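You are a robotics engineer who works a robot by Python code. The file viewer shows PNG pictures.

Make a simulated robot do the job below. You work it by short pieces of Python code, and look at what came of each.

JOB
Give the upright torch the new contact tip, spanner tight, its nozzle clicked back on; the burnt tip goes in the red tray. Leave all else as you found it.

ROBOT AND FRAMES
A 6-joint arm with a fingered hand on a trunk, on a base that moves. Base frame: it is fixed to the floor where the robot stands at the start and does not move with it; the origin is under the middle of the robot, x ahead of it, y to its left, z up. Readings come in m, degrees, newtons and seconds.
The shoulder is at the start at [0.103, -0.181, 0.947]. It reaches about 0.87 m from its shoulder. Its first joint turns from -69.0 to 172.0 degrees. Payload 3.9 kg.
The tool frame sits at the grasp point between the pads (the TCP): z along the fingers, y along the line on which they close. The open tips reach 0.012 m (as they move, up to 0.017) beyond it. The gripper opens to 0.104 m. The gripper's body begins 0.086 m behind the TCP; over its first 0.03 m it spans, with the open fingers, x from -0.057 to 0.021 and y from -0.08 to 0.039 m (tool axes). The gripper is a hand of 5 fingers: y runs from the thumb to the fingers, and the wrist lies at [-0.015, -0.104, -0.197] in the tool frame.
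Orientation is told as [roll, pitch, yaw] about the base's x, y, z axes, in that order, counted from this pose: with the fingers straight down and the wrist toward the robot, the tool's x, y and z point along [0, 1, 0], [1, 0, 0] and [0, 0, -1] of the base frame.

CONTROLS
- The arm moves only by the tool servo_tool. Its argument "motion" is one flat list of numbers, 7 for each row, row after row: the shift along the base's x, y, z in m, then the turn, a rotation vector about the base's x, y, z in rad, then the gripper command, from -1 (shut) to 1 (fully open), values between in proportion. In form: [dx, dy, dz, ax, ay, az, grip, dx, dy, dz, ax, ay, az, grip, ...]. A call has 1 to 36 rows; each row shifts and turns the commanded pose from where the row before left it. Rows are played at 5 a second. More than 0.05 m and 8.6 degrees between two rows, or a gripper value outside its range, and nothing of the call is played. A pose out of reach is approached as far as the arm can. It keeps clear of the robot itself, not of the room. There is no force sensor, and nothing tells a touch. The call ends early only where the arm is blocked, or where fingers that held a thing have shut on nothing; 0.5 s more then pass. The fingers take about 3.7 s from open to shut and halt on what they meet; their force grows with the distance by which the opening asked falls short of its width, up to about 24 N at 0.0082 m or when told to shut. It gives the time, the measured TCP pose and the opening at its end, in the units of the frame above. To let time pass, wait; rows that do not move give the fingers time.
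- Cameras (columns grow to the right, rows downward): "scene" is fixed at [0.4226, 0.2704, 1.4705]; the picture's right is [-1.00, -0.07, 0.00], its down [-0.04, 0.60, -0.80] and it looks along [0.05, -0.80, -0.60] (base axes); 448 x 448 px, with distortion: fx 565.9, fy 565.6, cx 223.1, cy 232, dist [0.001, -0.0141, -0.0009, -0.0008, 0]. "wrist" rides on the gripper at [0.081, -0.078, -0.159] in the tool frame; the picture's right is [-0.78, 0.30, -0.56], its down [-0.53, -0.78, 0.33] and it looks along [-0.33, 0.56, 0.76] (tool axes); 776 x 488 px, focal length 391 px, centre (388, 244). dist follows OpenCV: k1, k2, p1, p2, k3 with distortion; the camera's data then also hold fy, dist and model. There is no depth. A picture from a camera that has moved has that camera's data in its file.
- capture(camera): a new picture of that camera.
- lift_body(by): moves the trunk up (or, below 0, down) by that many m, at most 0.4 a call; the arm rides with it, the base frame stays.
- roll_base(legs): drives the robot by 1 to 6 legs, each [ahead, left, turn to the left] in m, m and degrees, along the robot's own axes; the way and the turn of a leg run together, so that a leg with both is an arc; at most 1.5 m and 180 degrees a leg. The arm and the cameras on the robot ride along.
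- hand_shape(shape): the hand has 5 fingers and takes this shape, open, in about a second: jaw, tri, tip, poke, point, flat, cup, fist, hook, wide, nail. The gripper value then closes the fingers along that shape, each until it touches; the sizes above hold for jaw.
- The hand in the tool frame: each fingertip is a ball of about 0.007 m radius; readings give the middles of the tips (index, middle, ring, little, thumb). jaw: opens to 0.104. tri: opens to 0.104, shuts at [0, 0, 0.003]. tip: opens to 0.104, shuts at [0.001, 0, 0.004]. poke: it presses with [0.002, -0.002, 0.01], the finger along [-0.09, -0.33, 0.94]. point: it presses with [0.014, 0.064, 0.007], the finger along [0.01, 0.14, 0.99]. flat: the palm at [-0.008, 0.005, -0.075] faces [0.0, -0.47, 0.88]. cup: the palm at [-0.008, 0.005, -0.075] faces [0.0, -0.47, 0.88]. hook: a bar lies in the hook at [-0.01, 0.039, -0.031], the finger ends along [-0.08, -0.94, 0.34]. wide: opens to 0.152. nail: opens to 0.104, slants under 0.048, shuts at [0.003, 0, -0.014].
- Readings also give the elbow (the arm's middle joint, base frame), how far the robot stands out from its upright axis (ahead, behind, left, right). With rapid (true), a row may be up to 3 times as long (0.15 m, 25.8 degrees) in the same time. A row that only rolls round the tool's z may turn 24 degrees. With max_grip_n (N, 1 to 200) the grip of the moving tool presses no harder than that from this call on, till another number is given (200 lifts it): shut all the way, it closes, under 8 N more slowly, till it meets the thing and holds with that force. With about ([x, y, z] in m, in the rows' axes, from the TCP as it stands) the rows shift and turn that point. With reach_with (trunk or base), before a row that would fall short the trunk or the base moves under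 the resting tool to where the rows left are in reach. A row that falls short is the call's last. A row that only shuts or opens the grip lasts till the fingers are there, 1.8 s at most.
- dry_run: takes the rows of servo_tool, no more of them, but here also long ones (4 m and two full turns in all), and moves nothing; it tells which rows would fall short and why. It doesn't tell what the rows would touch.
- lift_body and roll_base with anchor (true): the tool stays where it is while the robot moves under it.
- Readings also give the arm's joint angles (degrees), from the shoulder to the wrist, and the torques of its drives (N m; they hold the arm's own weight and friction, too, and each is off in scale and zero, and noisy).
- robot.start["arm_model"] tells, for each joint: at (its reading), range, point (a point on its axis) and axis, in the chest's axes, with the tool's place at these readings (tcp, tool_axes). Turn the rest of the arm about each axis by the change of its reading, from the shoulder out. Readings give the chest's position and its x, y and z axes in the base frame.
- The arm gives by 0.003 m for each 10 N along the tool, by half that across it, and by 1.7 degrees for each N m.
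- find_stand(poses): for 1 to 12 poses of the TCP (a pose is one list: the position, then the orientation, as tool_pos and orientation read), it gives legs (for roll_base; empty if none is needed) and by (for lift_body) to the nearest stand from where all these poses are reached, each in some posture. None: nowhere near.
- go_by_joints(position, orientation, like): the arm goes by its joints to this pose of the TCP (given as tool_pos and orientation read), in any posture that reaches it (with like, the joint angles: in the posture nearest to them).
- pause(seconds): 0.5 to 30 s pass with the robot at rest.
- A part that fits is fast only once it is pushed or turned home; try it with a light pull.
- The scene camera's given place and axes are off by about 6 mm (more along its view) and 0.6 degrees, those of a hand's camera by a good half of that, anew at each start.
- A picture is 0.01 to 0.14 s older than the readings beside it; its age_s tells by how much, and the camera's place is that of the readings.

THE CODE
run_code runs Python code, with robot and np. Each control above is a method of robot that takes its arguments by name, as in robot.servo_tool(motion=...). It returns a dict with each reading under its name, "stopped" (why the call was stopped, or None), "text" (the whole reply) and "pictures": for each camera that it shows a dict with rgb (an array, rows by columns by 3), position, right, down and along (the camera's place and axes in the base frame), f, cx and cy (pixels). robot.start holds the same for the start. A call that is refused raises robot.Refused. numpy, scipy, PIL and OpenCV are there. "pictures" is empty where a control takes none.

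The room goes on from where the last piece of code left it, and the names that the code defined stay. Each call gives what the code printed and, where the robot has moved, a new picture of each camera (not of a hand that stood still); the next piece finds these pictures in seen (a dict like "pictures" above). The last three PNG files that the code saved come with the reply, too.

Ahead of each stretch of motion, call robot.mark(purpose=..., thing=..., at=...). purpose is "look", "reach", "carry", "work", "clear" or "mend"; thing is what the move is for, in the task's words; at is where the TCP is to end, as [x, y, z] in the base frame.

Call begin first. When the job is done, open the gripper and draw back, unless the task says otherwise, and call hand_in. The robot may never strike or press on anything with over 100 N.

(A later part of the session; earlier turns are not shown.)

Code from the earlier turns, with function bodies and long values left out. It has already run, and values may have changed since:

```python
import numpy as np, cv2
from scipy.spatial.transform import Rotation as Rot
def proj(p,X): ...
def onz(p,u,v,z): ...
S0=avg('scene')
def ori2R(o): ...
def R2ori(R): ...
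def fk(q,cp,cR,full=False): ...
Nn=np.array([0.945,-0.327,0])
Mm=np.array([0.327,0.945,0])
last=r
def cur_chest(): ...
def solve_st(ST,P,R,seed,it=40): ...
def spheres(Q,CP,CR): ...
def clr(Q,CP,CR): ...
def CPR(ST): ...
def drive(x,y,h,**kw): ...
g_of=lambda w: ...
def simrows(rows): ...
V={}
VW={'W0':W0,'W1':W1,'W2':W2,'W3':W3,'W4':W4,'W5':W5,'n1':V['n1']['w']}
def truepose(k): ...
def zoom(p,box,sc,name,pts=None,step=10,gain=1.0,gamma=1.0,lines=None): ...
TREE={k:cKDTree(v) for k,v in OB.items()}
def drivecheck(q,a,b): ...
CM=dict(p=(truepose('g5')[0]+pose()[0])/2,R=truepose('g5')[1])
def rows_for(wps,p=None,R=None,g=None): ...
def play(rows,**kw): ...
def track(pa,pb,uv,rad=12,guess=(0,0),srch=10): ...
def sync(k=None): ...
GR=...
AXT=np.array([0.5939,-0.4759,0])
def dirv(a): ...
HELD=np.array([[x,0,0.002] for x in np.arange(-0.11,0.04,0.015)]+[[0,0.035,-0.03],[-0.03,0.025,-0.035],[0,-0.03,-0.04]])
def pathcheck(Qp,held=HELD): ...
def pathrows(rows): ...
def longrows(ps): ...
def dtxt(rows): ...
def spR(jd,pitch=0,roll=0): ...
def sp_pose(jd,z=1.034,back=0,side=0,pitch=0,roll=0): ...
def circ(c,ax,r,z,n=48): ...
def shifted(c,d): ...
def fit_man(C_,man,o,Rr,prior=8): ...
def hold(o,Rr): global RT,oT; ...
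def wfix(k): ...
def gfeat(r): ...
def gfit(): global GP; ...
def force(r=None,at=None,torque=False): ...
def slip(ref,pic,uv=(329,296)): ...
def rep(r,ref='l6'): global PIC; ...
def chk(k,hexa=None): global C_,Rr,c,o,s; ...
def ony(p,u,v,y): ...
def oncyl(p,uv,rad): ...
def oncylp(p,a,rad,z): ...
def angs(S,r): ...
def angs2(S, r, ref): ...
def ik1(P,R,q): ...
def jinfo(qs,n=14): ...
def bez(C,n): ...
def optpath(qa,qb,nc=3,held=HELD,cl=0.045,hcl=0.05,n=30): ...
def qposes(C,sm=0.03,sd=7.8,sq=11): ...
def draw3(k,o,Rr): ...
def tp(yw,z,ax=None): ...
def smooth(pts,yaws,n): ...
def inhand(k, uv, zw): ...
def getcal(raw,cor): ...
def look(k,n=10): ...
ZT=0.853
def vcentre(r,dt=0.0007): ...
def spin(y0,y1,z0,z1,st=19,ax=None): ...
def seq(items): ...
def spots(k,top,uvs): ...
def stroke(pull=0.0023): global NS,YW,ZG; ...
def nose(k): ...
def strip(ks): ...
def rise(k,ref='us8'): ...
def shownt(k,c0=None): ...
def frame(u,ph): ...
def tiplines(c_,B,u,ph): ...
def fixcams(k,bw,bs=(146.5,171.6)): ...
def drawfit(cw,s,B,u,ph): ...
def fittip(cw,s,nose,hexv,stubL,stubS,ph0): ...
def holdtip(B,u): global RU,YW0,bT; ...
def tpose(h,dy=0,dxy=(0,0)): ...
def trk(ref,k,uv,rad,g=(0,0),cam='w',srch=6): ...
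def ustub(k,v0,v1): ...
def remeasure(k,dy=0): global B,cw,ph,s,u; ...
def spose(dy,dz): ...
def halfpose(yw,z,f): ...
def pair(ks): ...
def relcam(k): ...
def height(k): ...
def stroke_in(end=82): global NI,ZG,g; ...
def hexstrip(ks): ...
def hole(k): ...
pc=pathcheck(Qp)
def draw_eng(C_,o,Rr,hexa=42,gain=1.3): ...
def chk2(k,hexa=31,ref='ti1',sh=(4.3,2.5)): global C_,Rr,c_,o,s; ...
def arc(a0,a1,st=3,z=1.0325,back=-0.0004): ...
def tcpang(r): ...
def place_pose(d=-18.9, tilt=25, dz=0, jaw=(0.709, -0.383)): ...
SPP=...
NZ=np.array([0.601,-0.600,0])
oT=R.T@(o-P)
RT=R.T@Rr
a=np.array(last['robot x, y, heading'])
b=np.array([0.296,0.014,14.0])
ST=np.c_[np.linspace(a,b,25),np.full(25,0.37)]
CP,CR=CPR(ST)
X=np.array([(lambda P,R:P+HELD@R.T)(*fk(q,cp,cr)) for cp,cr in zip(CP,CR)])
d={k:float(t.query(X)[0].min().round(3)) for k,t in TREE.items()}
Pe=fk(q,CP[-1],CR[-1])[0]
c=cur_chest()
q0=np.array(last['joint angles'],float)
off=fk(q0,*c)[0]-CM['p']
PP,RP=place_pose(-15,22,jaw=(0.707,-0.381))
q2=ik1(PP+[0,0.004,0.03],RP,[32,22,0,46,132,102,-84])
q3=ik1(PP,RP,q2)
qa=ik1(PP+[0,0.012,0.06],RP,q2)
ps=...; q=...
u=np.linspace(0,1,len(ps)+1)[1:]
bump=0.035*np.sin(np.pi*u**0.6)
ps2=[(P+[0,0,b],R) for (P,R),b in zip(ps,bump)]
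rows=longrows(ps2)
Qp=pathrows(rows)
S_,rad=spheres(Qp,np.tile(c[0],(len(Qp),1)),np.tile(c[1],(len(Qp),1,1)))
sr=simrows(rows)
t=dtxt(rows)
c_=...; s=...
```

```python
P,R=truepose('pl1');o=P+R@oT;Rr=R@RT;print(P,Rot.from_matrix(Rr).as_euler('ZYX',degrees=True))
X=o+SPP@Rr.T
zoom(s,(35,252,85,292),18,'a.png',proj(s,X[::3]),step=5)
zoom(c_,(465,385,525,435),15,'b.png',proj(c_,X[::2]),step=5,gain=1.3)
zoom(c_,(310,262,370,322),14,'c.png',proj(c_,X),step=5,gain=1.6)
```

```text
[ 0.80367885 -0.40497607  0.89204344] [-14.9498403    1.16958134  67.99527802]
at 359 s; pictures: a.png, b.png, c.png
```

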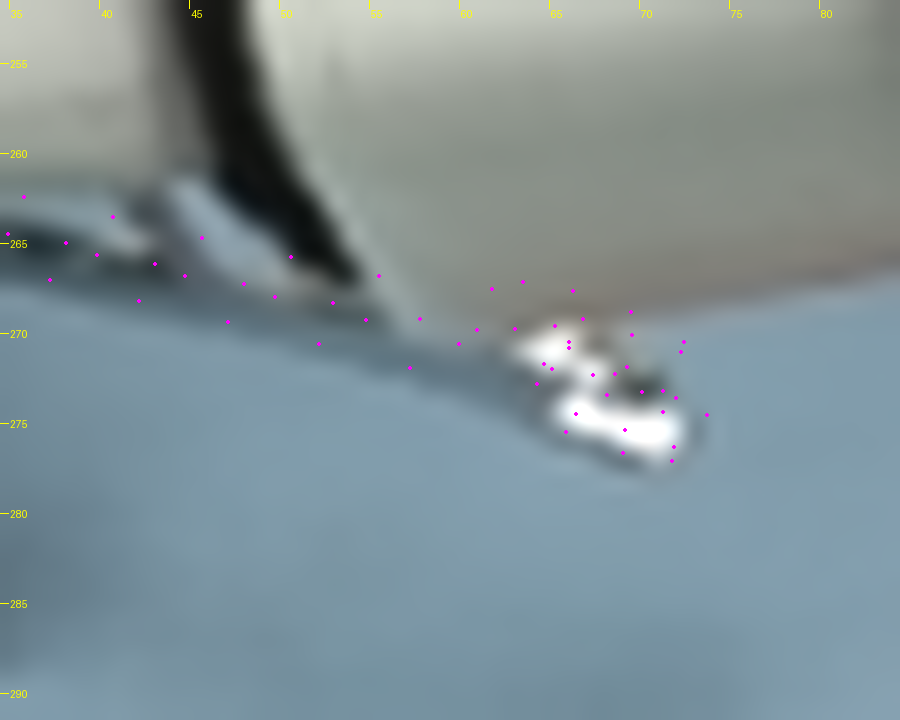

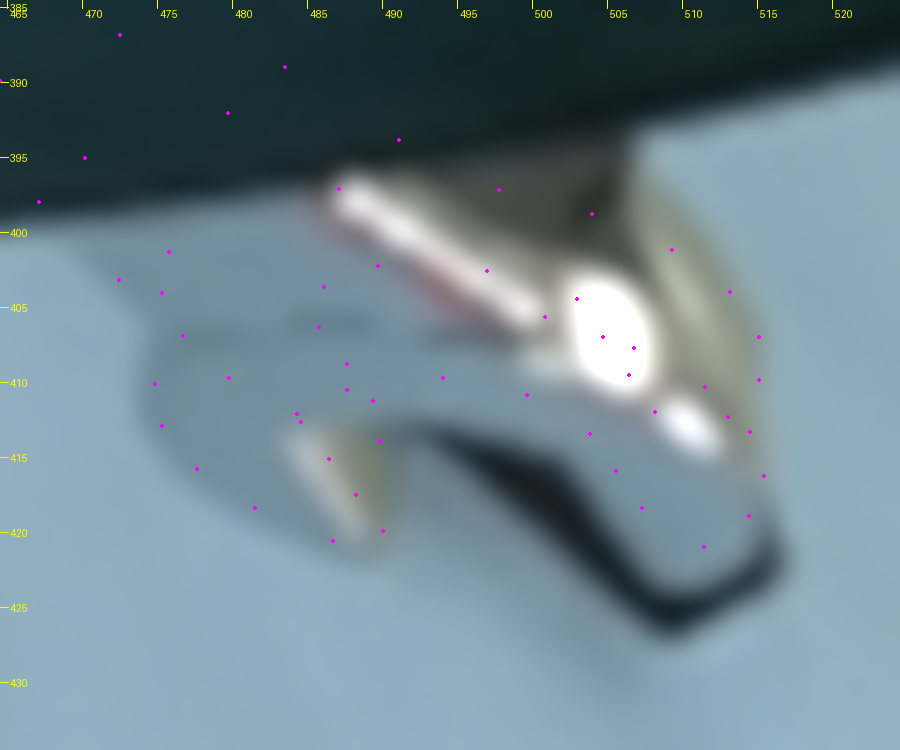

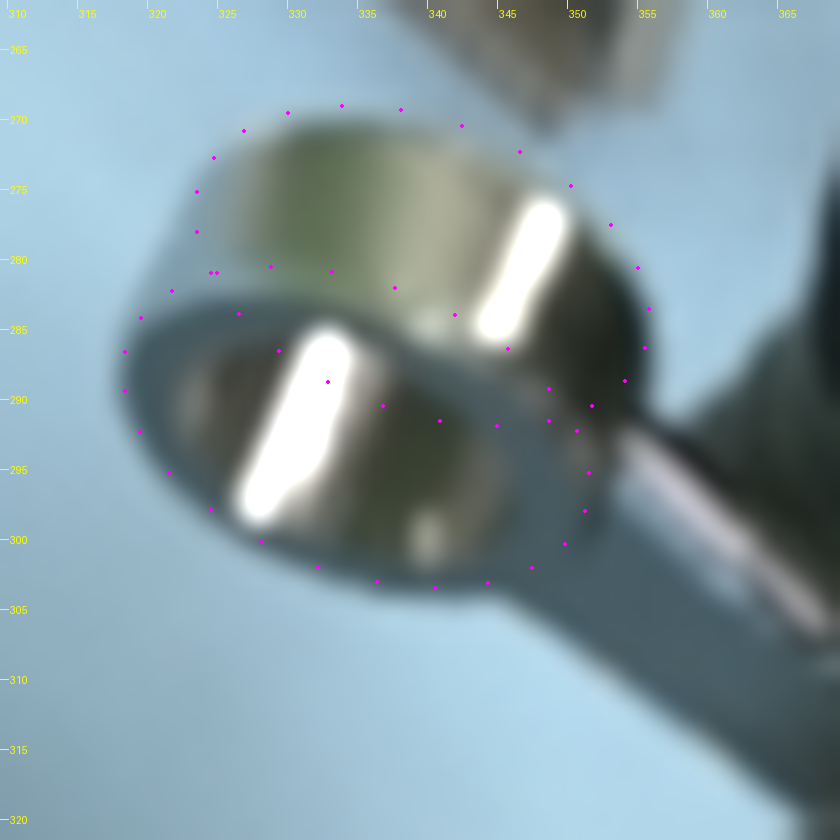

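```python
sync('pl1');c=cur_chest();q0=np.array(last['joint angles'],float);off=fk(q0,*c)[0]-CM['p'];off0=-off
PP,RP=place_pose(-14,30,jaw=(0.705,-0.381))
RP=Rot.from_rotvec(np.radians(-1.8)*dirv(76)).as_matrix()@RP
th=np.array([0.0006,-0.0077,0.0018]);PP[2]=ZT+0.0075-(RP@th)[2]
X=PP+RP@oT+SPP@(RP@RT).T;print(PP,R2ori(RP),'jaw low',X[SPP[:,0]<0.03,2].min(),'ring low',X[SPP[:,0]>0.1,2].min())
rows=np.array(rows_for([(PP+[0,0,0.006],RP,None,0.007,3),(PP,RP,None,0.003,3)]));print(simrows(rows),dtxt(rows))
Qp=pathrows(rows);S_,rad=spheres(Qp,np.tile(c[0],(len(Qp),1)),np.tile(c[1],(len(Qp),1,1)));print(' lowest',(S_[...,2]-rad).min(1).round(3))
assert 'every row' in dtxt(rows)
robot.mark(purpose='carry',thing='spanner',at=PP.round(4).tolist())
r=play(rows);print(force(r));c_,s=look('pl2',6);print(truepose('pl2')[0])
zoom(c_,(280,230,600,488),3,'a.png');zoom(s,(0,220,140,340),6,'b.png')
```

```text
[ 0.79607275 -0.41054815  0.86695069] [ -9.07319358 -40.82723517 -99.41753359] jaw low 0.8547546182267238 ring low 0.8585363555690388
{'n': 7, 'bad': [], 'q': [37.0, 18.0, 0.0, 36.0, 121.0, 101.0, -79.0], 'torch': 0.168, 'card': 0.091, 'block': 0.101, 'newtip': 0.353, 'noz': 0.238, 'wall': 0.553, 'table': 0.048} every row is in reach
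 lowest [0.918 0.911 0.903 0.896 0.894 0.892 0.89 ]
stopped: None | time: 360.7 | tool_pos: [0.7936, -0.4115, 0.8664] | orientation: [-9.4, -40.7, -99.1] | width: 0.0 | joint angles: [36.4, 18.5, 0.0, 36.7, 120.9, 101.5, -79.0] | joint torques: [15.36, 5.68, 0.02, 5.39, -0.8, 0.23, -0.04]
  dev mm [-2.5 -1.  -0.6] deg [0.2 0.2 0.1] tips [[0.0087, 0.0053, 0.0045], [-0.0069, 0.0046, 0.0022], [0.0006, -0.0077, 0.0016]]
[-0.4  0.2  0.5]
[ 0.79523435 -0.41089332  0.86714979]
at 361 s; pictures: scene, wrist, a.png, b.png
```

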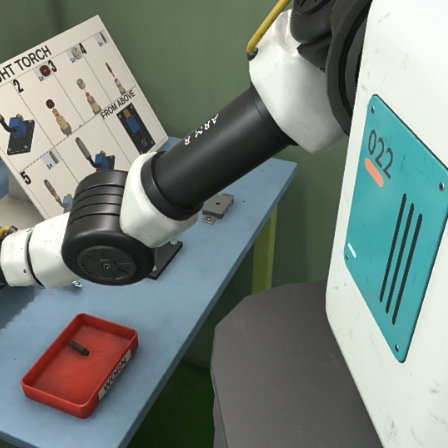

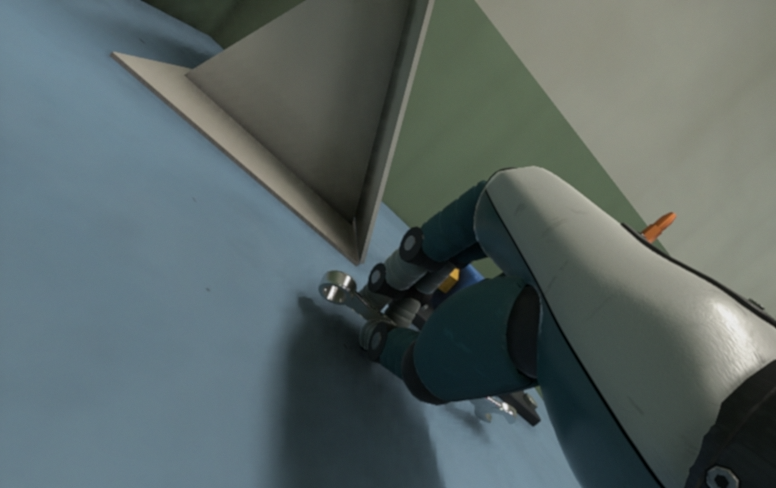

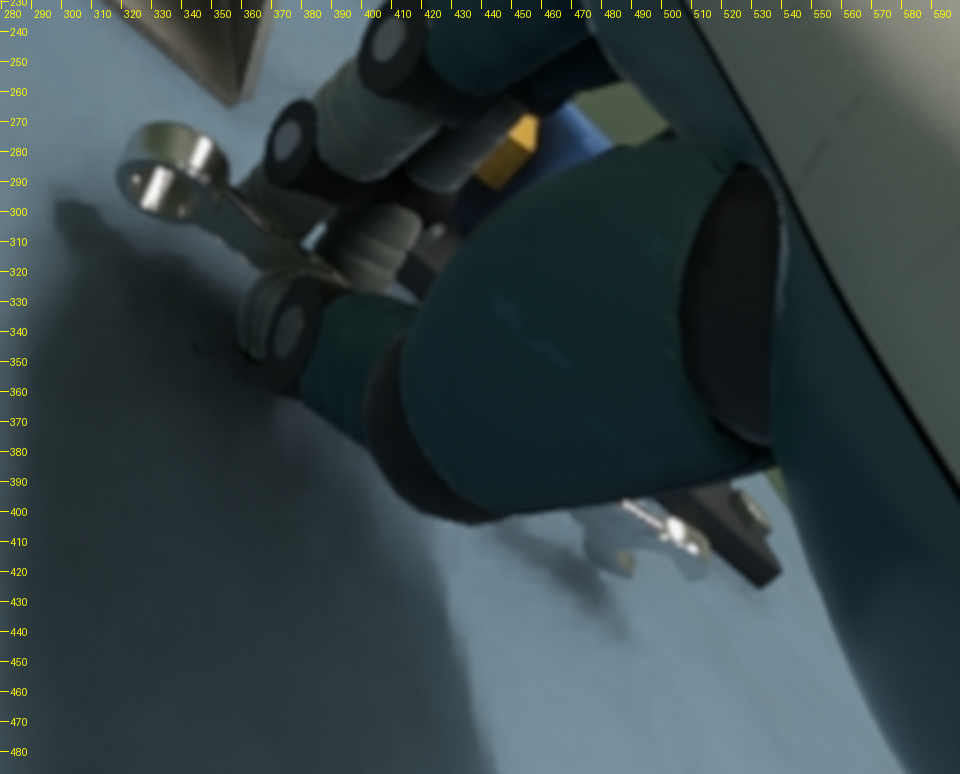

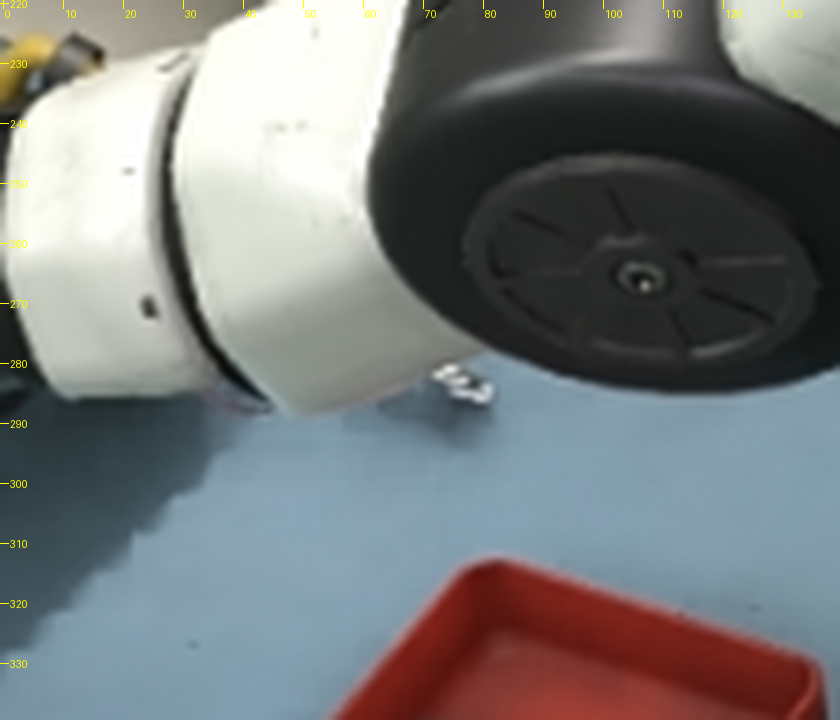

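```python
play([[0,0,-0.002,0,0,0,-1]]);print(force(last))
mm=dirv(76);rows=[]
for w,dz,dm in((0.012,0.002,0),(0.014,0.002,0),(0.019,0.002,0.001),(0.024,0.002,0.002),(0.029,0.002,0.003),(0.034,0.003,0.004),(0.039,0.008,0.005),(0.044,0.014,0.005),(0.048,0.016,0.005)):
    rows.append([*(dm*mm+[0,0,dz]),0,0,0,g_of(w)])
rows=np.array(rows);print(dtxt(rows))
robot.mark(purpose='clear',thing='spanner',at=(CM['p']+rows[:,:3].sum(0)).round(4).tolist())
r=play(rows);c_,s=look('pl3',8)
zoom(c_,(200,230,600,488),2.5,'a.png',gain=1.4);zoom(s,(0,220,140,340),6,'b.png');zoom(S0,(0,220,140,340),6,'c.png')
```

```text
stopped: None | time: 361.1 | tool_pos: [0.7937, -0.4111, 0.8659] | orientation: [-9.4, -40.7, -99.1] | width: 0.0 | joint angles: [36.8, 18.4, 0.0, 35.6, 120.8, 101.1, -78.5] | joint torques: [14.18, 4.78, -0.07, 4.7, -0.21, 0.02, -0.07]
  dev mm [-2.4 -0.6  0.9] deg [0.2 0.2 0.1] tips [[0.0087, 0.0053, 0.0045], [-0.0069, 0.0051, 0.0033], [0.0006, -0.0077, 0.0016]]
[-0.4  0.2  3.8]
every row is in reach
stopped: None | time: 363.2 | tool_pos: [0.7987, -0.3871, 0.9153] | orientation: [-9.6, -40.6, -99.2] | width: 0.047 | joint angles: [30.4, 17.9, 0.0, 57.5, 118.3, 110.5, -91.9] | joint torques: [15.43, 5.63, -0.12, 5.9, -0.97, 0.02, 0.03]
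  dev mm [-3.4 -0.8 -0.7] deg [ 0.3  0.4 -0.1] tips [[0.0088, 0.0296, 0.0035], [-0.0082, 0.0312, 0.0041], [-0.0007, -0.0316, 0.0025]]
at 363 s; pictures: scene, wrist, a.png, b.png, c.png
```

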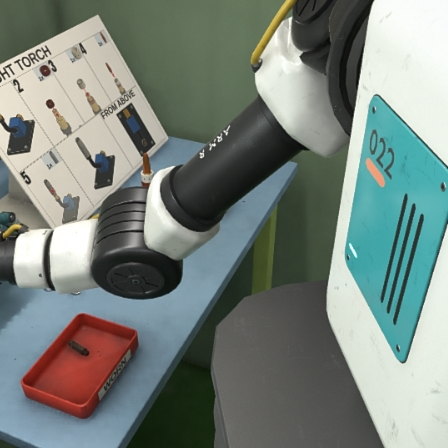

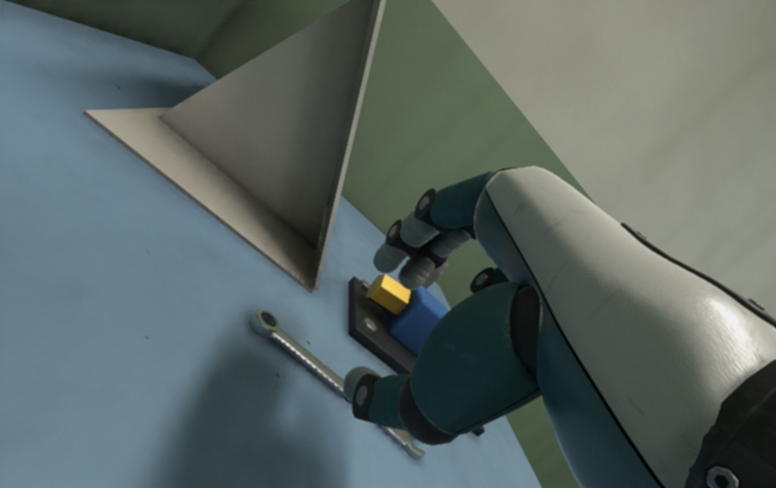

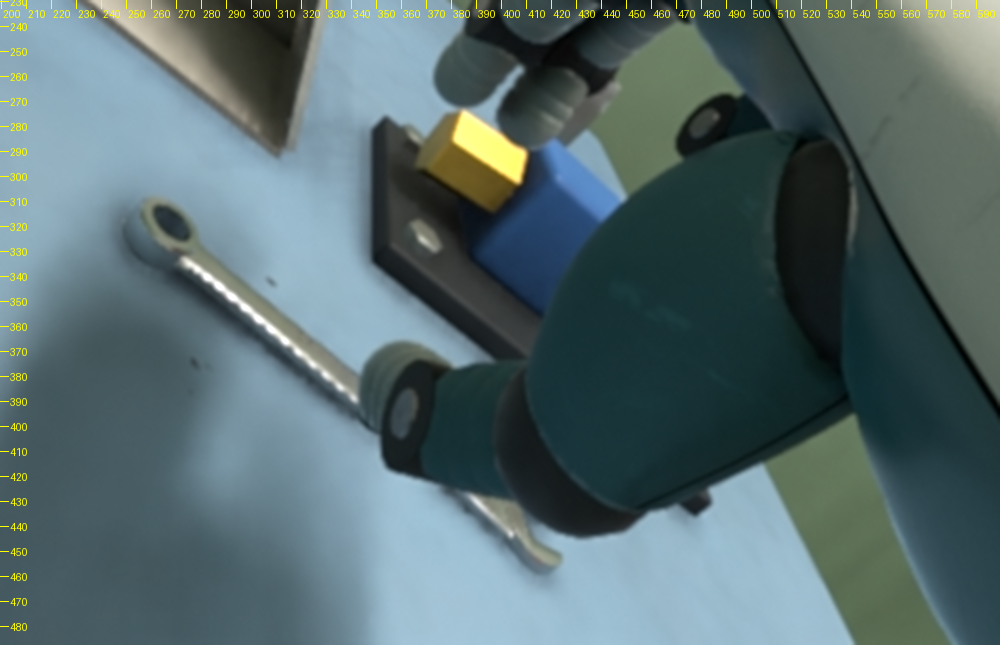

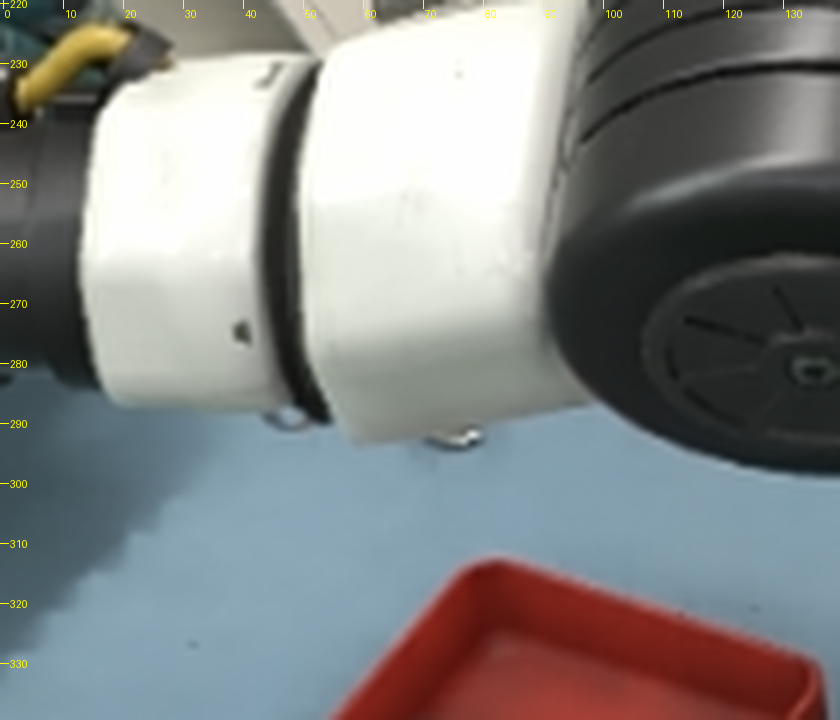

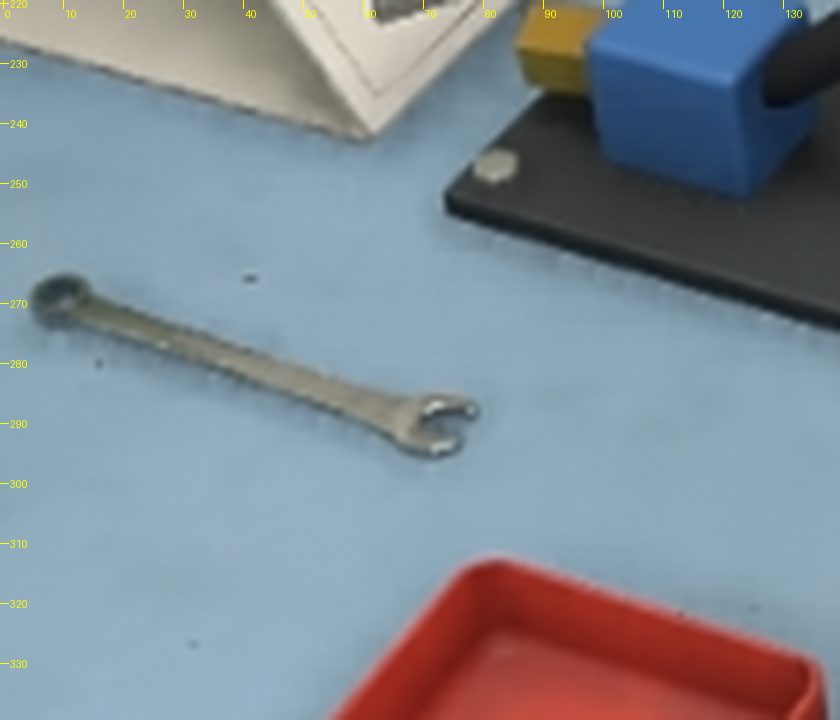

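```python
print(onz(c_,267.5,317.5,0.860))
for k in list(V)[:9]:
    r_=V[k]['r'];print(k,r_['tool_pos'],r_['orientation'],r_['width'],r_['joint angles'],r_['robot x, y, heading'],np.array(r_['fingertips'])[[0,1,4]].tolist())
ST1=np.array([[x,y,h,0.37] for x in(0.05,0.085,0.12,0.16,0.2) for y in(-0.16,-0.12,-0.08,-0.04) for h in(-5,2,8,14)])
for y in(55,):
    Qa,oka,_=solve_st(ST1,AXT+[0,0,1.02],ori2R([0,0,y]),[40,40,0,70,80,-100,-40],40)
    Qb,okb,_=solve_st(ST1,AXT+[0,0,1.12],ori2R([0,0,y]),Qa,12)
    Qc,okc,_=solve_st(ST1,NZ+[0,0,1.08],ori2R([0,0,42]),Qb,15)
    Qd,okd,_=solve_st(ST1,NZ+[0,0,0.89],ori2R([0,0,40]),Qc,25)
    for i in np.where(oka&okb&okc&okd)[0]:
        cl_=clr(np.array([Qb[i],Qc[i],Qd[i]]),*CPR(ST1[[i,i,i]]))
        print(ST1[i][:3],Qa[i].round().astype(int),Qb[i].round().astype(int)[[3,5]],Qc[i].round().astype(int)[[3,5]],Qd[i].round().astype(int),{k:round(float(cl_[k].min()),3) for k in('torch','wall')})
```

```text
[ 0.8188 -0.4313  0.86  ]
n1 [0.5901, -0.474, 1.0799] [0.1, -0.3, 55.3] 0.063 [41.9, 20.0, 0.0, 86.7, 51.6, -105.1, -44.2] [0.0469, -0.1782, -2.9] [[0.008, 0.0446, 0.0041], [-0.0087, 0.0372, 0.0031], [0.0002, -0.0359, 0.0034]]
n2 [0.592, -0.4773, 1.0248] [0.0, 0.2, 54.6] 0.0497 [38.3, 18.9, 0.0, 82.3, 48.9, -99.0, -49.2] [0.0469, -0.1782, -2.9] [[0.0094, 0.0314, 0.0036], [-0.0093, 0.0319, 0.004], [0.0, -0.0319, 0.0032]]
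n3 [0.5935, -0.4766, 1.0253] [-0.3, 0.4, 54.7] 0.0169 [38.2, 18.7, 0.0, 82.5, 48.5, -99.0, -49.2] [0.0469, -0.1782, -2.9] [[0.0109, 0.0145, 0.0037], [-0.0088, 0.0163, 0.0038], [-0.0002, -0.0178, 0.0019]]
n4 [0.5918, -0.4774, 1.0492] [-0.3, 0.4, 54.7] 0.0156 [39.8, 19.3, 0.0, 84.4, 49.4, -101.7, -47.0] [0.0469, -0.1782, -2.9] [[0.0097, 0.0143, 0.0042], [-0.0086, 0.0152, 0.0038], [0.0015, -0.0183, 0.0032]]
c1 [0.6007, -0.5849, 0.9994] [0.2, 0.0, 45.3] 0.0151 [42.6, 28.0, 0.0, 65.0, 53.0, -89.4, -54.9] [0.0469, -0.1782, -2.9] [[0.0087, 0.0156, 0.004], [-0.0082, 0.0149, 0.0043], [0.0015, -0.019, 0.0033]]
p1 [0.5949, -0.3369, 0.9146] [-0.1, -3.0, 40.0] 0.0001 [15.2, 13.3, 0.0, 96.5, 36.5, -78.5, -34.6] [0.0828, -0.1194, 1.7] [[0.0083, 0.0041, 0.0038], [-0.009, 0.0053, 0.0036], [-0.0002, -0.0079, 0.0031]]
p2 [0.5948, -0.3366, 0.8681] [-0.1, -3.0, 40.0] 0.0001 [14.2, 12.0, 0.0, 89.6, 36.4, -72.0, -39.3] [0.0828, -0.1194, 1.7] [[0.0083, 0.0041, 0.0038], [-0.009, 0.0053, 0.0036], [-0.0002, -0.0079, 0.0031]]
t1 [0.4905, -0.6424, 1.0998] [-0.5, -0.3, 66.8] 0.059 [37.1, 49.0, 0.0, 81.1, 82.3, -107.0, -61.7] [0.0469, -0.1782, -2.9] [[0.0088, 0.0375, 0.0039], [-0.0088, 0.0371, 0.0042], [-0.0003, -0.0383, 0.003]]
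t2 [0.7772, -0.4108, 1.1011] [0.0, -0.2, 71.4] 0.104 [37.6, 48.8, 0.0, 80.5, 82.2, -107.5, -61.6] [0.2936, 0.0136, 1.6] [[0.0009, 0.0585, 0.002], [-0.0095, -0.0041, -0.042], [0.0, -0.0587, 0.0015]]
[ 0.05 -0.16  2.  ] [ 33  29   0  85  57 -95 -47] [  90 -105] [ 73 -93] [ 38  32   0  46  58 -72 -65] {'torch': 0.074, 'wall': 0.179}
[ 0.05 -0.16  8.  ] [ 24  41   0  91  67 -88 -41] [ 96 -97] [ 80 -85] [ 27  41   0  56  67 -69 -59] {'torch': 0.074, 'wall': 0.151}
[ 0.05 -0.16 14.  ] [ 11  56   0  96  79 -74 -36] [101 -80] [ 84 -66] [ 14  51   0  63  78 -63 -55] {'torch': 0.074, 'wall': 0.103}
[ 0.05 -0.12  8.  ] [ 25  45   0  85  72 -87 -46] [ 90 -96] [ 70 -87] [ 37  42   0  38  67 -71 -71] {'torch': 0.074, 'wall': 0.179}
[ 0.05 -0.12 14.  ] [ 11  61   0  90  85 -73 -42] [ 95 -78] [ 75 -72] [ 22  51   0  49  80 -66 -65] {'torch': 0.074, 'wall': 0.15}
[ 0.085 -0.16  -5.   ] [  34   20    0   87   52 -100  -49] [  93 -110] [ 77 -97] [ 38  26   0  52  54 -75 -65] {'torch': 0.074, 'wall': 0.179}
[ 0.085 -0.16   2.   ] [ 25  34   0  95  63 -93 -42] [ 100 -102] [ 84 -89] [ 26  36   0  63  63 -72 -58] {'torch': 0.074, 'wall': 0.159}
[ 0.085 -0.16   8.   ] [ 15  48   0 100  73 -82 -36] [105 -89] [ 89 -74] [ 15  46   0  69  73 -66 -53] {'torch': 0.074, 'wall': 0.108}
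[ 0.085 -0.12  -5.   ] [ 36  25   0  82  56 -99 -53] [  88 -109] [ 66 -97] [ 49  28   0  31  54 -73 -77] {'torch': 0.074, 'wall': 0.179}
[ 0.085 -0.12   2.   ] [ 26  38   0  89  67 -92 -46] [  95 -101] [ 75 -91] [ 33  38   0  49  65 -73 -67] {'torch': 0.074, 'wall': 0.179}
[ 0.085 -0.12   8.   ] [ 15  53   0  95  79 -80 -41] [100 -86] [ 80 -78] [ 21  47   0  58  76 -68 -62] {'torch': 0.074, 'wall': 0.151}
[ 0.085 -0.08   8.   ] [ 16  56   0  88  83 -80 -47] [ 93 -86] [ 70 -83] [ 34  47   0  38  74 -72 -75] {'torch': 0.074, 'wall': 0.179}
[ 0.12 -0.16 -5.  ] [  27   24    0   97   57 -100  -45] [ 103 -109] [ 87 -95] [ 28  30   0  66  58 -76 -59] {'torch': 0.074, 'wall': 0.179}
[ 0.12 -0.16  2.  ] [ 18  40   0 104  68 -89 -37] [109 -97] [ 93 -82] [ 16  41   0  74  68 -70 -53] {'torch': 0.074, 'wall': 0.121}
[ 0.12 -0.12 -5.  ] [ 29  30   0  92  62 -98 -48] [  97 -107] [ 78 -96] [ 34  32   0  54  60 -76 -67] {'torch': 0.074, 'wall': 0.179}
[ 0.12 -0.12  2.  ] [ 18  45   0  99  74 -87 -42] [104 -94] [ 85 -84] [ 21  43   0  64  71 -71 -61] {'torch': 0.074, 'wall': 0.159}
[ 0.12 -0.12  8.  ] [  3  64   0 103  88 -68 -38] [107 -67] [ 88 -56] [  8  53   0  69  83 -63 -57] {'torch': 0.074, 'wall': 0.118}
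[ 0.12 -0.08 -5.  ] [ 31  34   0  86  65 -97 -53] [  91 -106] [ 67 -96] [ 47  33   0  31  59 -75 -80] {'torch': 0.074, 'wall': 0.179}
[ 0.12 -0.08  2.  ] [ 19  49   0  92  78 -86 -47] [ 97 -93] [ 75 -87] [ 30  44   0  49  72 -74 -71] {'torch': 0.074, 'wall': 0.179}
[ 0.12 -0.04  8.  ] [  4  70   0  89  98 -69 -53] [ 93 -69] [ 67 -80] [ 36  50   0  28  77 -74 -85] {'torch': 0.074, 'wall': 0.179}
[ 0.16 -0.16 -5.  ] [ 19  31   0 107  63 -97 -40] [ 112 -105] [ 97 -89] [ 17  35   0  78  63 -75 -54] {'torch': 0.074, 'wall': 0.143}
[ 0.16 -0.16  2.  ] [  7  50   0 113  75 -80 -32] [118 -84] [102 -62] [  5  48   0  84  74 -64 -48] {'torch': 0.074, 'wall': 0.076}
[ 0.16 -0.12 -5.  ] [ 20  37   0 102  69 -94 -43] [ 107 -102] [ 89 -90] [ 22  37   0  69  66 -75 -61] {'torch': 0.074, 'wall': 0.176}
[ 0.16 -0.12  2.  ] [  6  57   0 108  82 -76 -38] [112 -79] [ 94 -67] [  9  49   0  75  79 -66 -56] {'torch': 0.074, 'wall': 0.116}
[ 0.16 -0.08 -5.  ] [ 22  41   0  96  73 -93 -48] [ 101 -100] [ 79 -93] [ 29  39   0  55  67 -77 -70] {'torch': 0.074, 'wall': 0.179}
[ 0.16 -0.08  2.  ] [  6  61   0 101  88 -74 -44] [106 -76] [ 84 -74] [ 15  50   0  64  81 -69 -65] {'torch': 0.074, 'wall': 0.164}
[ 0.16 -0.04 -5.  ] [ 24  44   0  89  76 -93 -53] [  94 -101] [ 67 -96] [ 47  38   0  27  63 -77 -86] {'torch': 0.074, 'wall': 0.179}
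[ 0.16 -0.04  2.  ] [  8  63   0  94  92 -75 -51] [ 99 -78] [ 73 -82] [ 27  49   0  46  79 -74 -76] {'torch': 0.074, 'wall': 0.179}
[ 0.2  -0.16 -5.  ] [ 11  39   0 116  69 -91 -35] [121 -96] [105 -77] [  8  41   0  87  69 -71 -50] {'torch': 0.074, 'wall': 0.099}
[ 0.2  -0.12 -5.  ] [ 11  46   0 111  76 -86 -39] [116 -91] [ 98 -79] [ 11  44   0  79  73 -72 -57] {'torch': 0.074, 'wall': 0.136}
[ 0.2  -0.08 -5.  ] [ 11  51   0 105  81 -84 -44] [110 -89] [ 88 -83] [ 17  45   0  68  75 -74 -65] {'torch': 0.074, 'wall': 0.179}
[ 0.2  -0.04 -5.  ] [ 13  54   0  98  85 -84 -50] [102 -90] [ 77 -89] [ 27  44   0  53  74 -77 -74] {'torch': 0.074, 'wall': 0.179}
at 363 s; pictures: none, as the robot has not moved
```

```python
print([ (onz(c_,u,v,ZT)@Nn).round(3) for u,v in((0,5),(195,58))],(onz(c_,195,58,ZT)@Mm).round(3))
sync('pl3');c=cur_chest();q0=np.array(last['joint angles'],float);off=fk(q0,*c)[0]-CM['p'];off0=-off
SB=np.array([0.12,-0.12,-2.0])
Qh,okh,_=solve_st(np.array([[*SB,0.37]]),[0.595,-0.59,1.10],ori2R([0,0,42]),[28,38,0,85,68,-95,-50]);qh=Qh[0];print(qh.round(),okh,fk(qh,*c)[0])
FO=np.array([[0.009,0.037,0.004],[-0.009,0.037,0.004],[0,-0.038,0.003],[0,0.05,-0.03],[-0.03,0.015,-0.04],[0,-0.048,-0.03],[-0.045,0.02,-0.045]])
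for name,Cb in (('lin',np.array([q0,(q0+qh)/2,qh])),('opt',optpath(q0,qh,held=FO,hcl=0.04))):
    ps,Qp=qposes(Cb);print(name,len(ps),pathcheck(Qp,FO))
    S_,rad=spheres(Qp,np.tile(c[0],(len(Qp),1)),np.tile(c[1],(len(Qp),1,1)));print(' lowest',(S_[...,2]-rad).min(1).round(3),'n max',(S_@Nn+rad).max())
    for (P,R),q in zip(ps[::2],Qp[::2]):print('  ',P.round(3),round(P@Nn,2),R2ori(R).round(),q.round())
drivecheck(qh,np.array(last['robot x, y, heading']),SB)
```

```text
[np.float64(1.174), np.float64(1.187)] -0.665
[ 32.  50.   0.  86.  75. -92. -40.] [ True] [ 0.87544552 -0.30062487  1.09743388]
lin 29 {'torch': 0.103, 'card': 0.092, 'block': 0.14, 'newtip': 0.335, 'noz': 0.267, 'wall': 0.459, 'table': 0.105, 'held': {'torch': 0.202, 'card': 0.077, 'block': 0.12, 'newtip': 0.379, 'noz': 0.257}, 'minz': 0.901}
 lowest [0.947 0.957 0.967 0.977 0.984 0.991 0.999 1.007 1.015 1.024 1.033 1.044 1.055 1.064 1.067 1.071 1.075 1.079 1.083 1.087 1.091 1.095 1.1   1.104 1.109 1.113
 1.118 1.122 1.124] n max 1.121163323584097
   [ 0.824 -0.401  0.926] 0.91 [ -4. -42. -98.] [ 30.  19.   0.  58. 117. 105. -91.]
   [ 0.872 -0.423  0.952] 0.96 [  5. -46. -95.] [ 31.  21.   0.  60. 115.  94. -88.]
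   [ 0.918 -0.436  0.983] 1.01 [ 14. -49. -91.] [ 31.  22.   0.  61. 113.  83. -85.]
   [ 0.966 -0.44   1.022] 1.06 [ 23. -54. -86.] [ 31.  24.   0.  63. 110.  71. -82.]
   [ 1.007 -0.432  1.061] 1.09 [ 30. -58. -80.] [ 31.  26.   0.  65. 107.  59. -79.]
   [ 1.044 -0.412  1.101] 1.12 [ 34. -63. -71.] [ 31.  28.   0.  67. 104.  45. -75.]
   [ 1.072 -0.38   1.138] 1.14 [ 32. -69. -55.] [ 31.  31.   0.  69. 101.  30. -71.]
   [ 1.086 -0.341  1.163] 1.14 [ 19. -72. -29.] [ 31.  33.   0.  71.  98.  16. -68.]
   [ 1.087 -0.301  1.175] 1.13 [ -1. -70.   4.] [ 31.  36.   0.  73.  95.  -0. -64.]
   [ 1.074 -0.267  1.173] 1.1 [-12. -63.  27.] [ 31.  38.   0.  75.  92. -16. -60.]
   [ 1.05  -0.244  1.159] 1.07 [-15. -53.  41.] [ 32.  41.   0.  77.  88. -31. -56.]
   [ 1.014 -0.236  1.138] 1.04 [-13. -40.  49.] [ 32.  43.   0.  80.  85. -48. -51.]
   [ 0.972 -0.246  1.116] 1.0 [ -9. -27.  53.] [ 32.  46.   0.  82.  81. -63. -47.]
   [ 0.926 -0.269  1.1  ] 0.96 [ -5. -14.  56.] [ 32.  48.   0.  84.  78. -78. -44.]
   [ 0.878 -0.302  1.094] 0.93 [ 0. -0. 58.] [ 32.  50.   0.  86.  75. -92. -40.]
opt 25 {'torch': 0.044, 'card': 0.116, 'block': 0.11, 'newtip': 0.264, 'noz': 0.194, 'wall': 0.354, 'table': 0.093, 'held': {'torch': 0.196, 'card': 0.1, 'block': 0.119, 'newtip': 0.377, 'noz': 0.258}, 'minz': 0.892}
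 lowest [0.94  0.943 0.946 0.948 0.951 0.953 0.95  0.948 0.946 0.946 0.948 0.953 0.963 0.976 0.992 1.006 1.022 1.039 1.055 1.07  1.082 1.093 1.104 1.113 1.124] n max 0.9976784222875006
   [ 0.81  -0.383  0.916] 0.89 [ -6. -40. -94.] [ 25.  18.   0.  67. 119. 106. -94.]
   [ 0.823 -0.383  0.923] 0.9 [ -0. -41. -83.] [ 15.  20.   0.  82. 121.  96. -97.]
   [ 0.834 -0.385  0.934] 0.91 [  3. -45. -70.] [  6.  24.   0.  92. 123.  84. -97.]
   [ 0.846 -0.384  0.943] 0.93 [  3. -49. -55.] [ -2.  29.   0.  98. 125.  70. -95.]
   [ 0.86  -0.379  0.95 ] 0.94 [  1. -52. -39.] [ -8.  35.   0. 100. 127.  57. -91.]
   [ 0.873 -0.37   0.955] 0.95 [ -2. -53. -21.] [-12.  42.   0. 100. 127.  43. -85.]
   [ 0.887 -0.359  0.963] 0.95 [ -5. -51.  -3.] [-14.  50.   0.  98. 126.  27. -78.]
   [ 0.897 -0.345  0.977] 0.96 [ -6. -47.  13.] [-13.  57.   0.  95. 123.  11. -69.]
   [ 0.902 -0.332  0.998] 0.96 [ -6. -40.  27.] [-10.  62.   0.  93. 117.  -7. -61.]
   [ 0.901 -0.323  1.024] 0.96 [ -6. -31.  39.] [ -3.  65.   0.  91. 108. -27. -53.]
   [ 0.895 -0.32   1.048] 0.95 [ -5. -20.  47.] [  8.  64.   0.  89.  97. -49. -46.]
   [ 0.887 -0.316  1.07 ] 0.94 [-3. -9. 53.] [ 20.  58.   0.  88.  86. -71. -42.]
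   [ 0.878 -0.302  1.094] 0.93 [ 0. -0. 58.] [ 32.  50.   0.  86.  75. -92. -40.]
{'torch': np.float64(0.1), 'card': np.float64(0.131), 'block': np.float64(0.217), 'newtip': np.float64(0.263), 'noz': np.float64(0.197), 'wall': np.float64(0.181), 'table': np.float64(0.276)}
at 363 s; pictures: none, as the robot has not moved
```

```python
Cl=np.linspace(q0,qh,len(Cb));Cm=0.62*Cb+0.38*Cl
ps,Qp=qposes(Cm);pc=pathcheck(Qp,FO);print(len(ps),pc,max(P@Nn for P,_ in ps))
rows=longrows(ps);rows[:,6]=np.linspace(GR,g_of(0.062),len(rows));t=dtxt(rows);print(t,simrows(rows))
assert 'every row' in t and pc['torch']>0.055
robot.mark(purpose='reach',thing='nozzle',at=[0.601,-0.600,0.894])
r=play(rows)
```

```text
Traceback (most recent call last):
  File "code193", line 1, in <module>
    Cl=np.linspace(q0,qh,len(Cb));Cm=0.62*Cb+0.38*Cl
                                     ~~~~^~~
TypeError: can't multiply sequence by non-int of type 'float'
at 363 s; pictures: none, as the robot has not moved
```

```python
Cb=np.array(Cb);Cl=np.linspace(q0,qh,len(Cb));Cm=0.62*Cb+0.38*Cl
ps,Qp=qposes(Cm);pc=pathcheck(Qp,FO);print(len(ps),pc,max(P@Nn for P,_ in ps))
rows=longrows(ps);rows[:,6]=np.linspace(GR,g_of(0.062),len(rows));t=dtxt(rows);print(t,simrows(rows))
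assert 'every row' in t and pc['torch']>0.055
robot.mark(purpose='reach',thing='nozzle',at=[0.601,-0.600,0.894])
r=play(rows)
```

```text
26 {'torch': 0.052, 'card': 0.104, 'block': 0.141, 'newtip': 0.283, 'noz': 0.225, 'wall': 0.4, 'table': 0.105, 'held': {'torch': 0.2, 'card': 0.091, 'block': 0.12, 'newtip': 0.379, 'noz': 0.259}, 'minz': 0.897} 1.037298852016313
every row is in reach {'n': 26, 'bad': [], 'q': [32.0, 51.0, 0.0, 86.0, 75.0, -92.0, -40.0], 'torch': 0.052, 'card': 0.104, 'block': 0.141, 'newtip': 0.283, 'noz': 0.225, 'wall': 0.4, 'table': 0.105}
Traceback (most recent call last):
  File "code194", line 4, in <module>
    assert 'every row' in t and pc['torch']>0.055
           ^^^^^^^^^^^^^^^^^^^^^^^^^^^^^^^^^^^^^^
AssertionError
at 363 s; pictures: scene, wrist
```

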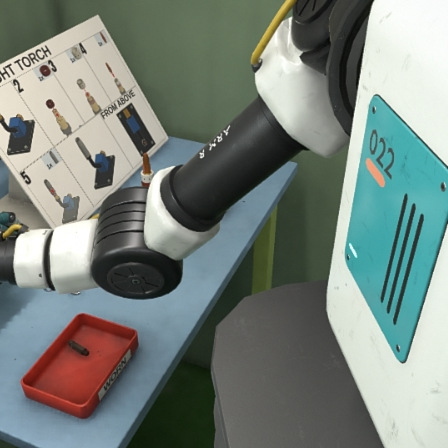

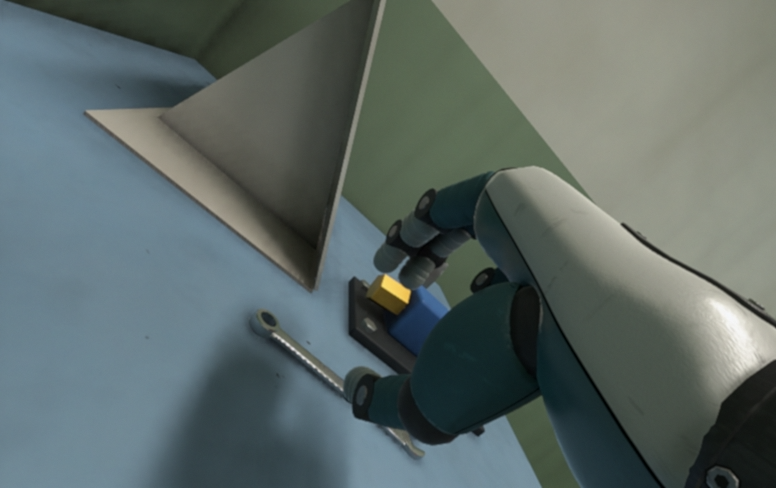

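```python
Cm=0.45*Cb+0.55*Cl
ps,Qp=qposes(Cm,sm=0.035);pc=pathcheck(Qp,FO);print(len(ps),pc,max(P@Nn for P,_ in ps))
rows=longrows(ps);rows[:,6]=np.linspace(GR,g_of(0.062),len(rows));t=dtxt(rows);print(t,simrows(rows))
assert 'every row' in t and pc['torch']>0.055
robot.mark(purpose='reach',thing='nozzle',at=[0.601,-0.600,0.894])
r=play(rows)
```

```text
26 {'torch': 0.058, 'card': 0.1, 'block': 0.141, 'newtip': 0.294, 'noz': 0.235, 'wall': 0.423, 'table': 0.105, 'held': {'torch': 0.201, 'card': 0.087, 'block': 0.121, 'newtip': 0.38, 'noz': 0.259}, 'minz': 0.899} 1.0689720911205898
every row is in reach {'n': 26, 'bad': [], 'q': [32.0, 51.0, 0.0, 86.0, 75.0, -92.0, -40.0], 'torch': 0.057, 'card': 0.1, 'block': 0.141, 'newtip': 0.294, 'noz': 0.235, 'wall': 0.423, 'table': 0.105}
stopped: None | time: 368.9 | tool_pos: [0.8766, -0.3019, 1.0951] | orientation: [0.5, -0.1, 57.6] | width: 0.0607 | joint angles: [31.9, 50.5, 0.0, 86.6, 75.2, -92.3, -39.2] | joint torques: [13.78, 11.29, -0.12, 4.64, -0.28, 0.48, -0.08]
  dev mm [-1.6 -0.3  1.1] deg [ 0.2  0.3 -0.2] tips [[0.0079, 0.0377, 0.0035], [-0.0087, 0.038, 0.0038], [0.0002, -0.0388, 0.0028]]
at 369 s; pictures: scene, wrist
```

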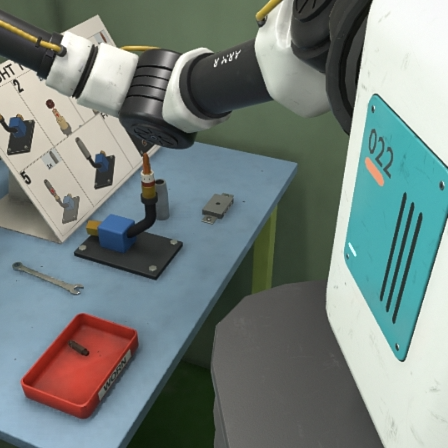

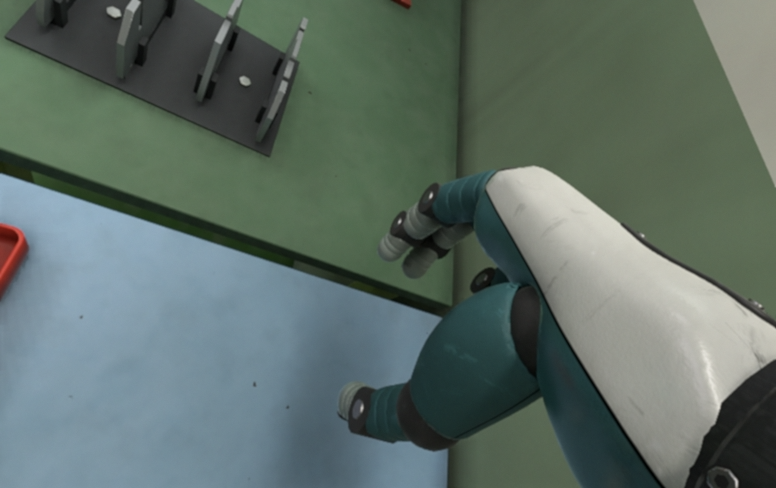

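```python
q=np.array(last['joint angles'],float);a=np.array(last['robot x, y, heading']);b=SB
drivecheck(q,a,b)
ST=np.c_[np.linspace(a,b,25),np.full(25,0.37)];CP,CR=CPR(ST)
X=np.array([(lambda P,R:P+FO@R.T)(*fk(q,cp,cr)) for cp,cr in zip(CP,CR)])
d={k:float(t.query(X)[0].min().round(3)) for k,t in TREE.items()};Pe=fk(q,CP[-1],CR[-1])[0];print(d,Pe)
assert d['torch']>0.04 and d['card']>0.05
r=drive(*b);sync()
c_,s=look('nz1',10);print(truepose('nz1')[0])
L=lambda c:[circ(c,NZ,0.0138,0.853),circ(c,NZ,0.0105,0.929),circ(c,AXT,0.0105,1.0235),proj(c,[AXT+[0,0,1.0235],AXT+[0,0,1.056]])]
zoom(c_,(0,200,450,488),2.2,'a.png',lines=L(c_),step=20);zoom(s,(120,130,220,230),8,'b.png',lines=L(s))
```

```text
{'torch': np.float64(0.1), 'card': np.float64(0.133), 'block': np.float64(0.218), 'newtip': np.float64(0.264), 'noz': np.float64(0.198), 'wall': np.float64(0.181), 'table': np.float64(0.275)}
{'torch': 0.074, 'card': 0.14, 'block': 0.187, 'newtip': 0.216, 'noz': 0.168} [ 0.59478698 -0.58810996  1.10095623]
stopped: None | time: 371.6 | tool_pos: [0.599, -0.5891, 1.0949] | orientation: [0.6, -0.1, 41.7] | width: 0.0607 | joint angles: [31.8, 50.7, 0.0, 86.6, 75.4, -92.1, -39.2] | joint torques: [13.73, 11.16, -0.12, 5.19, -0.26, 0.53, 0.05] | robot x, y, heading: [0.1211, -0.1227, -2.0] | chest position: [0.092, -0.1239, 1.3485]
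[ 0.59952398 -0.5892734   1.09650956]
at 372 s; pictures: scene, wrist, a.png, b.png
```

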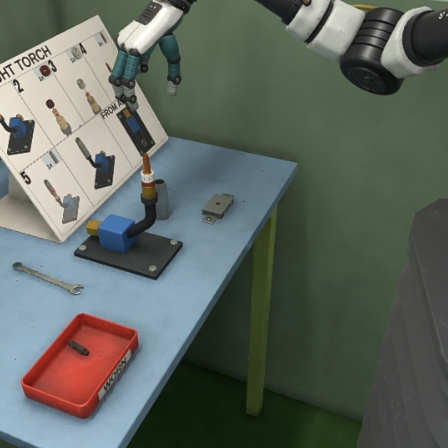

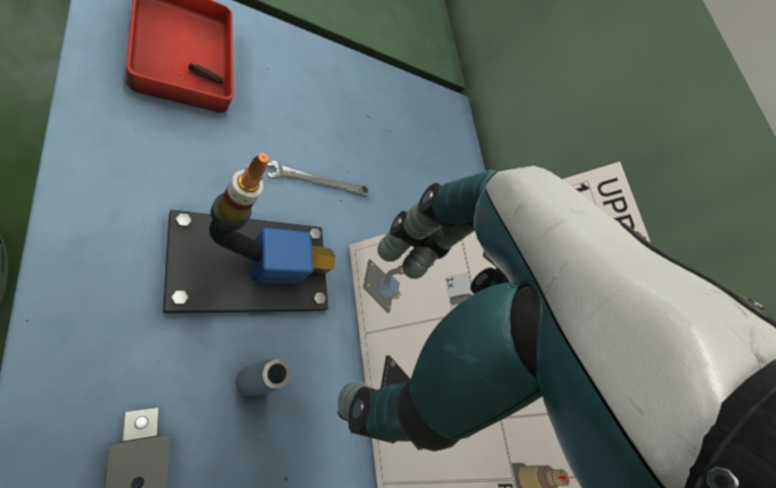

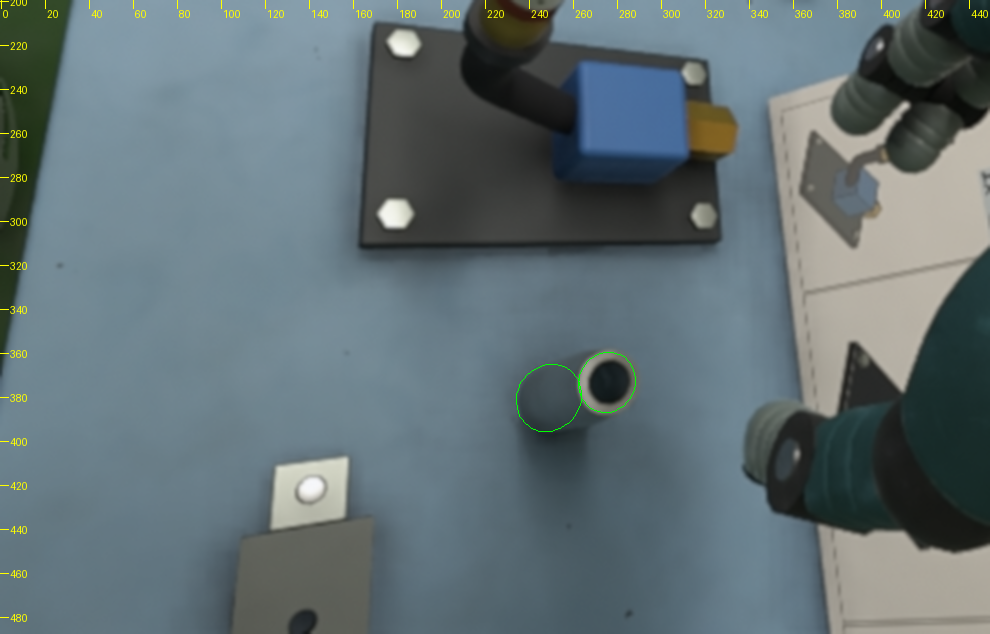

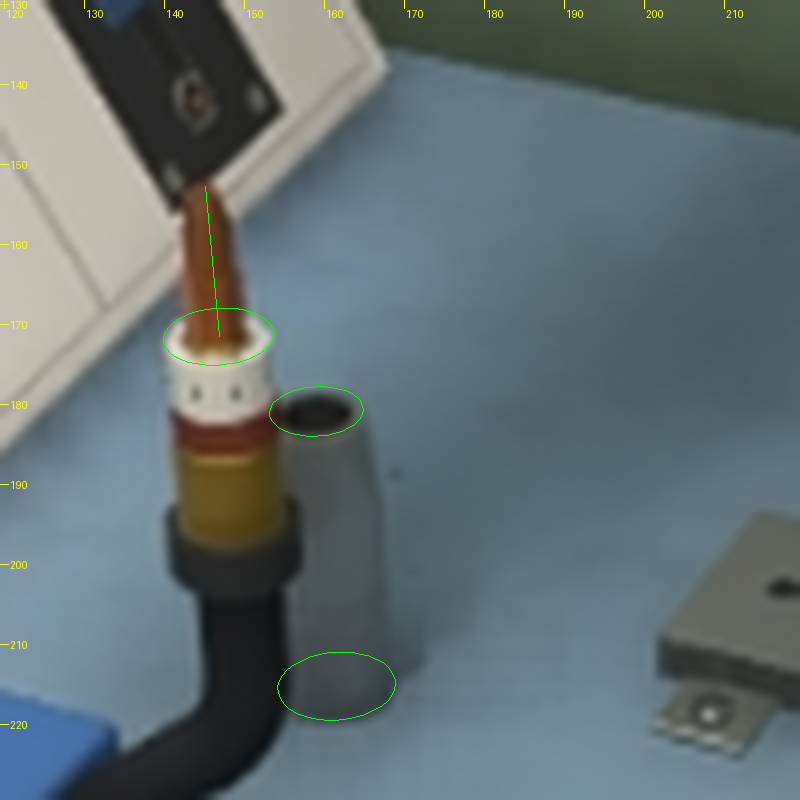

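```python
zoom(c_,(200,140,290,240),9,'c.png',lines=L(c_))
print(onz(c_,276.3,373,0.929))
sync('nz1')
G=NZ+[0.0003,-0.0003,0.894];ps=smooth([CM['p'],[0.601,-0.600,1.03],[0.601,-0.600,0.97],G+[0,0,0.012]],[R2ori(CM['R']),[0,0,40],[0,0,40],[0,0,40]],8)+[(G+[0,0,0.004],ori2R([0,0,40])),(G,ori2R([0,0,40]))]
rows=longrows(ps);rows[:,6]=np.linspace(GR,g_of(0.048),len(rows));t=dtxt(rows);sr=simrows(rows);print(t,sr)
assert 'every row' in t and sr['torch']>0.04
robot.mark(purpose='reach',thing='nozzle',at=G.round(4).tolist())
r=play(rows);c_,s=look('nz2',8);print(truepose('nz2')[0])
zoom(c_,(300,200,520,440),4,'a.png',lines=L(c_),step=20,gain=1.3);zoom(s,(120,130,220,230),8,'b.png',lines=L(s))
```

```text
[ 0.6015 -0.6002  0.929 ]
every row is in reach {'n': 10, 'bad': [], 'q': [27.0, 38.0, 0.0, 62.0, 65.0, -75.0, -62.0], 'torch': 0.07, 'card': 0.098, 'block': 0.058, 'newtip': 0.1, 'noz': -0.004, 'wall': 0.183, 'table': 0.176}
stopped: None | time: 373.8 | tool_pos: [0.6011, -0.5995, 0.895] | orientation: [0.0, -0.1, 39.9] | width: 0.0484 | joint angles: [26.5, 38.2, 0.0, 62.6, 65.8, -75.1, -61.7] | joint torques: [14.06, 11.34, -0.23, 6.24, -0.11, 0.42, -0.04]
  dev mm [-0.2  0.8  1. ] deg [ 0.1 -0.1 -0.1] tips [[0.0085, 0.0314, 0.0041], [-0.009, 0.032, 0.0035], [0.0003, -0.0317, 0.0024]]
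[ 0.60067463 -0.59908221  0.89550524]
at 374 s; pictures: scene, wrist, c.png, a.png, b.png
```

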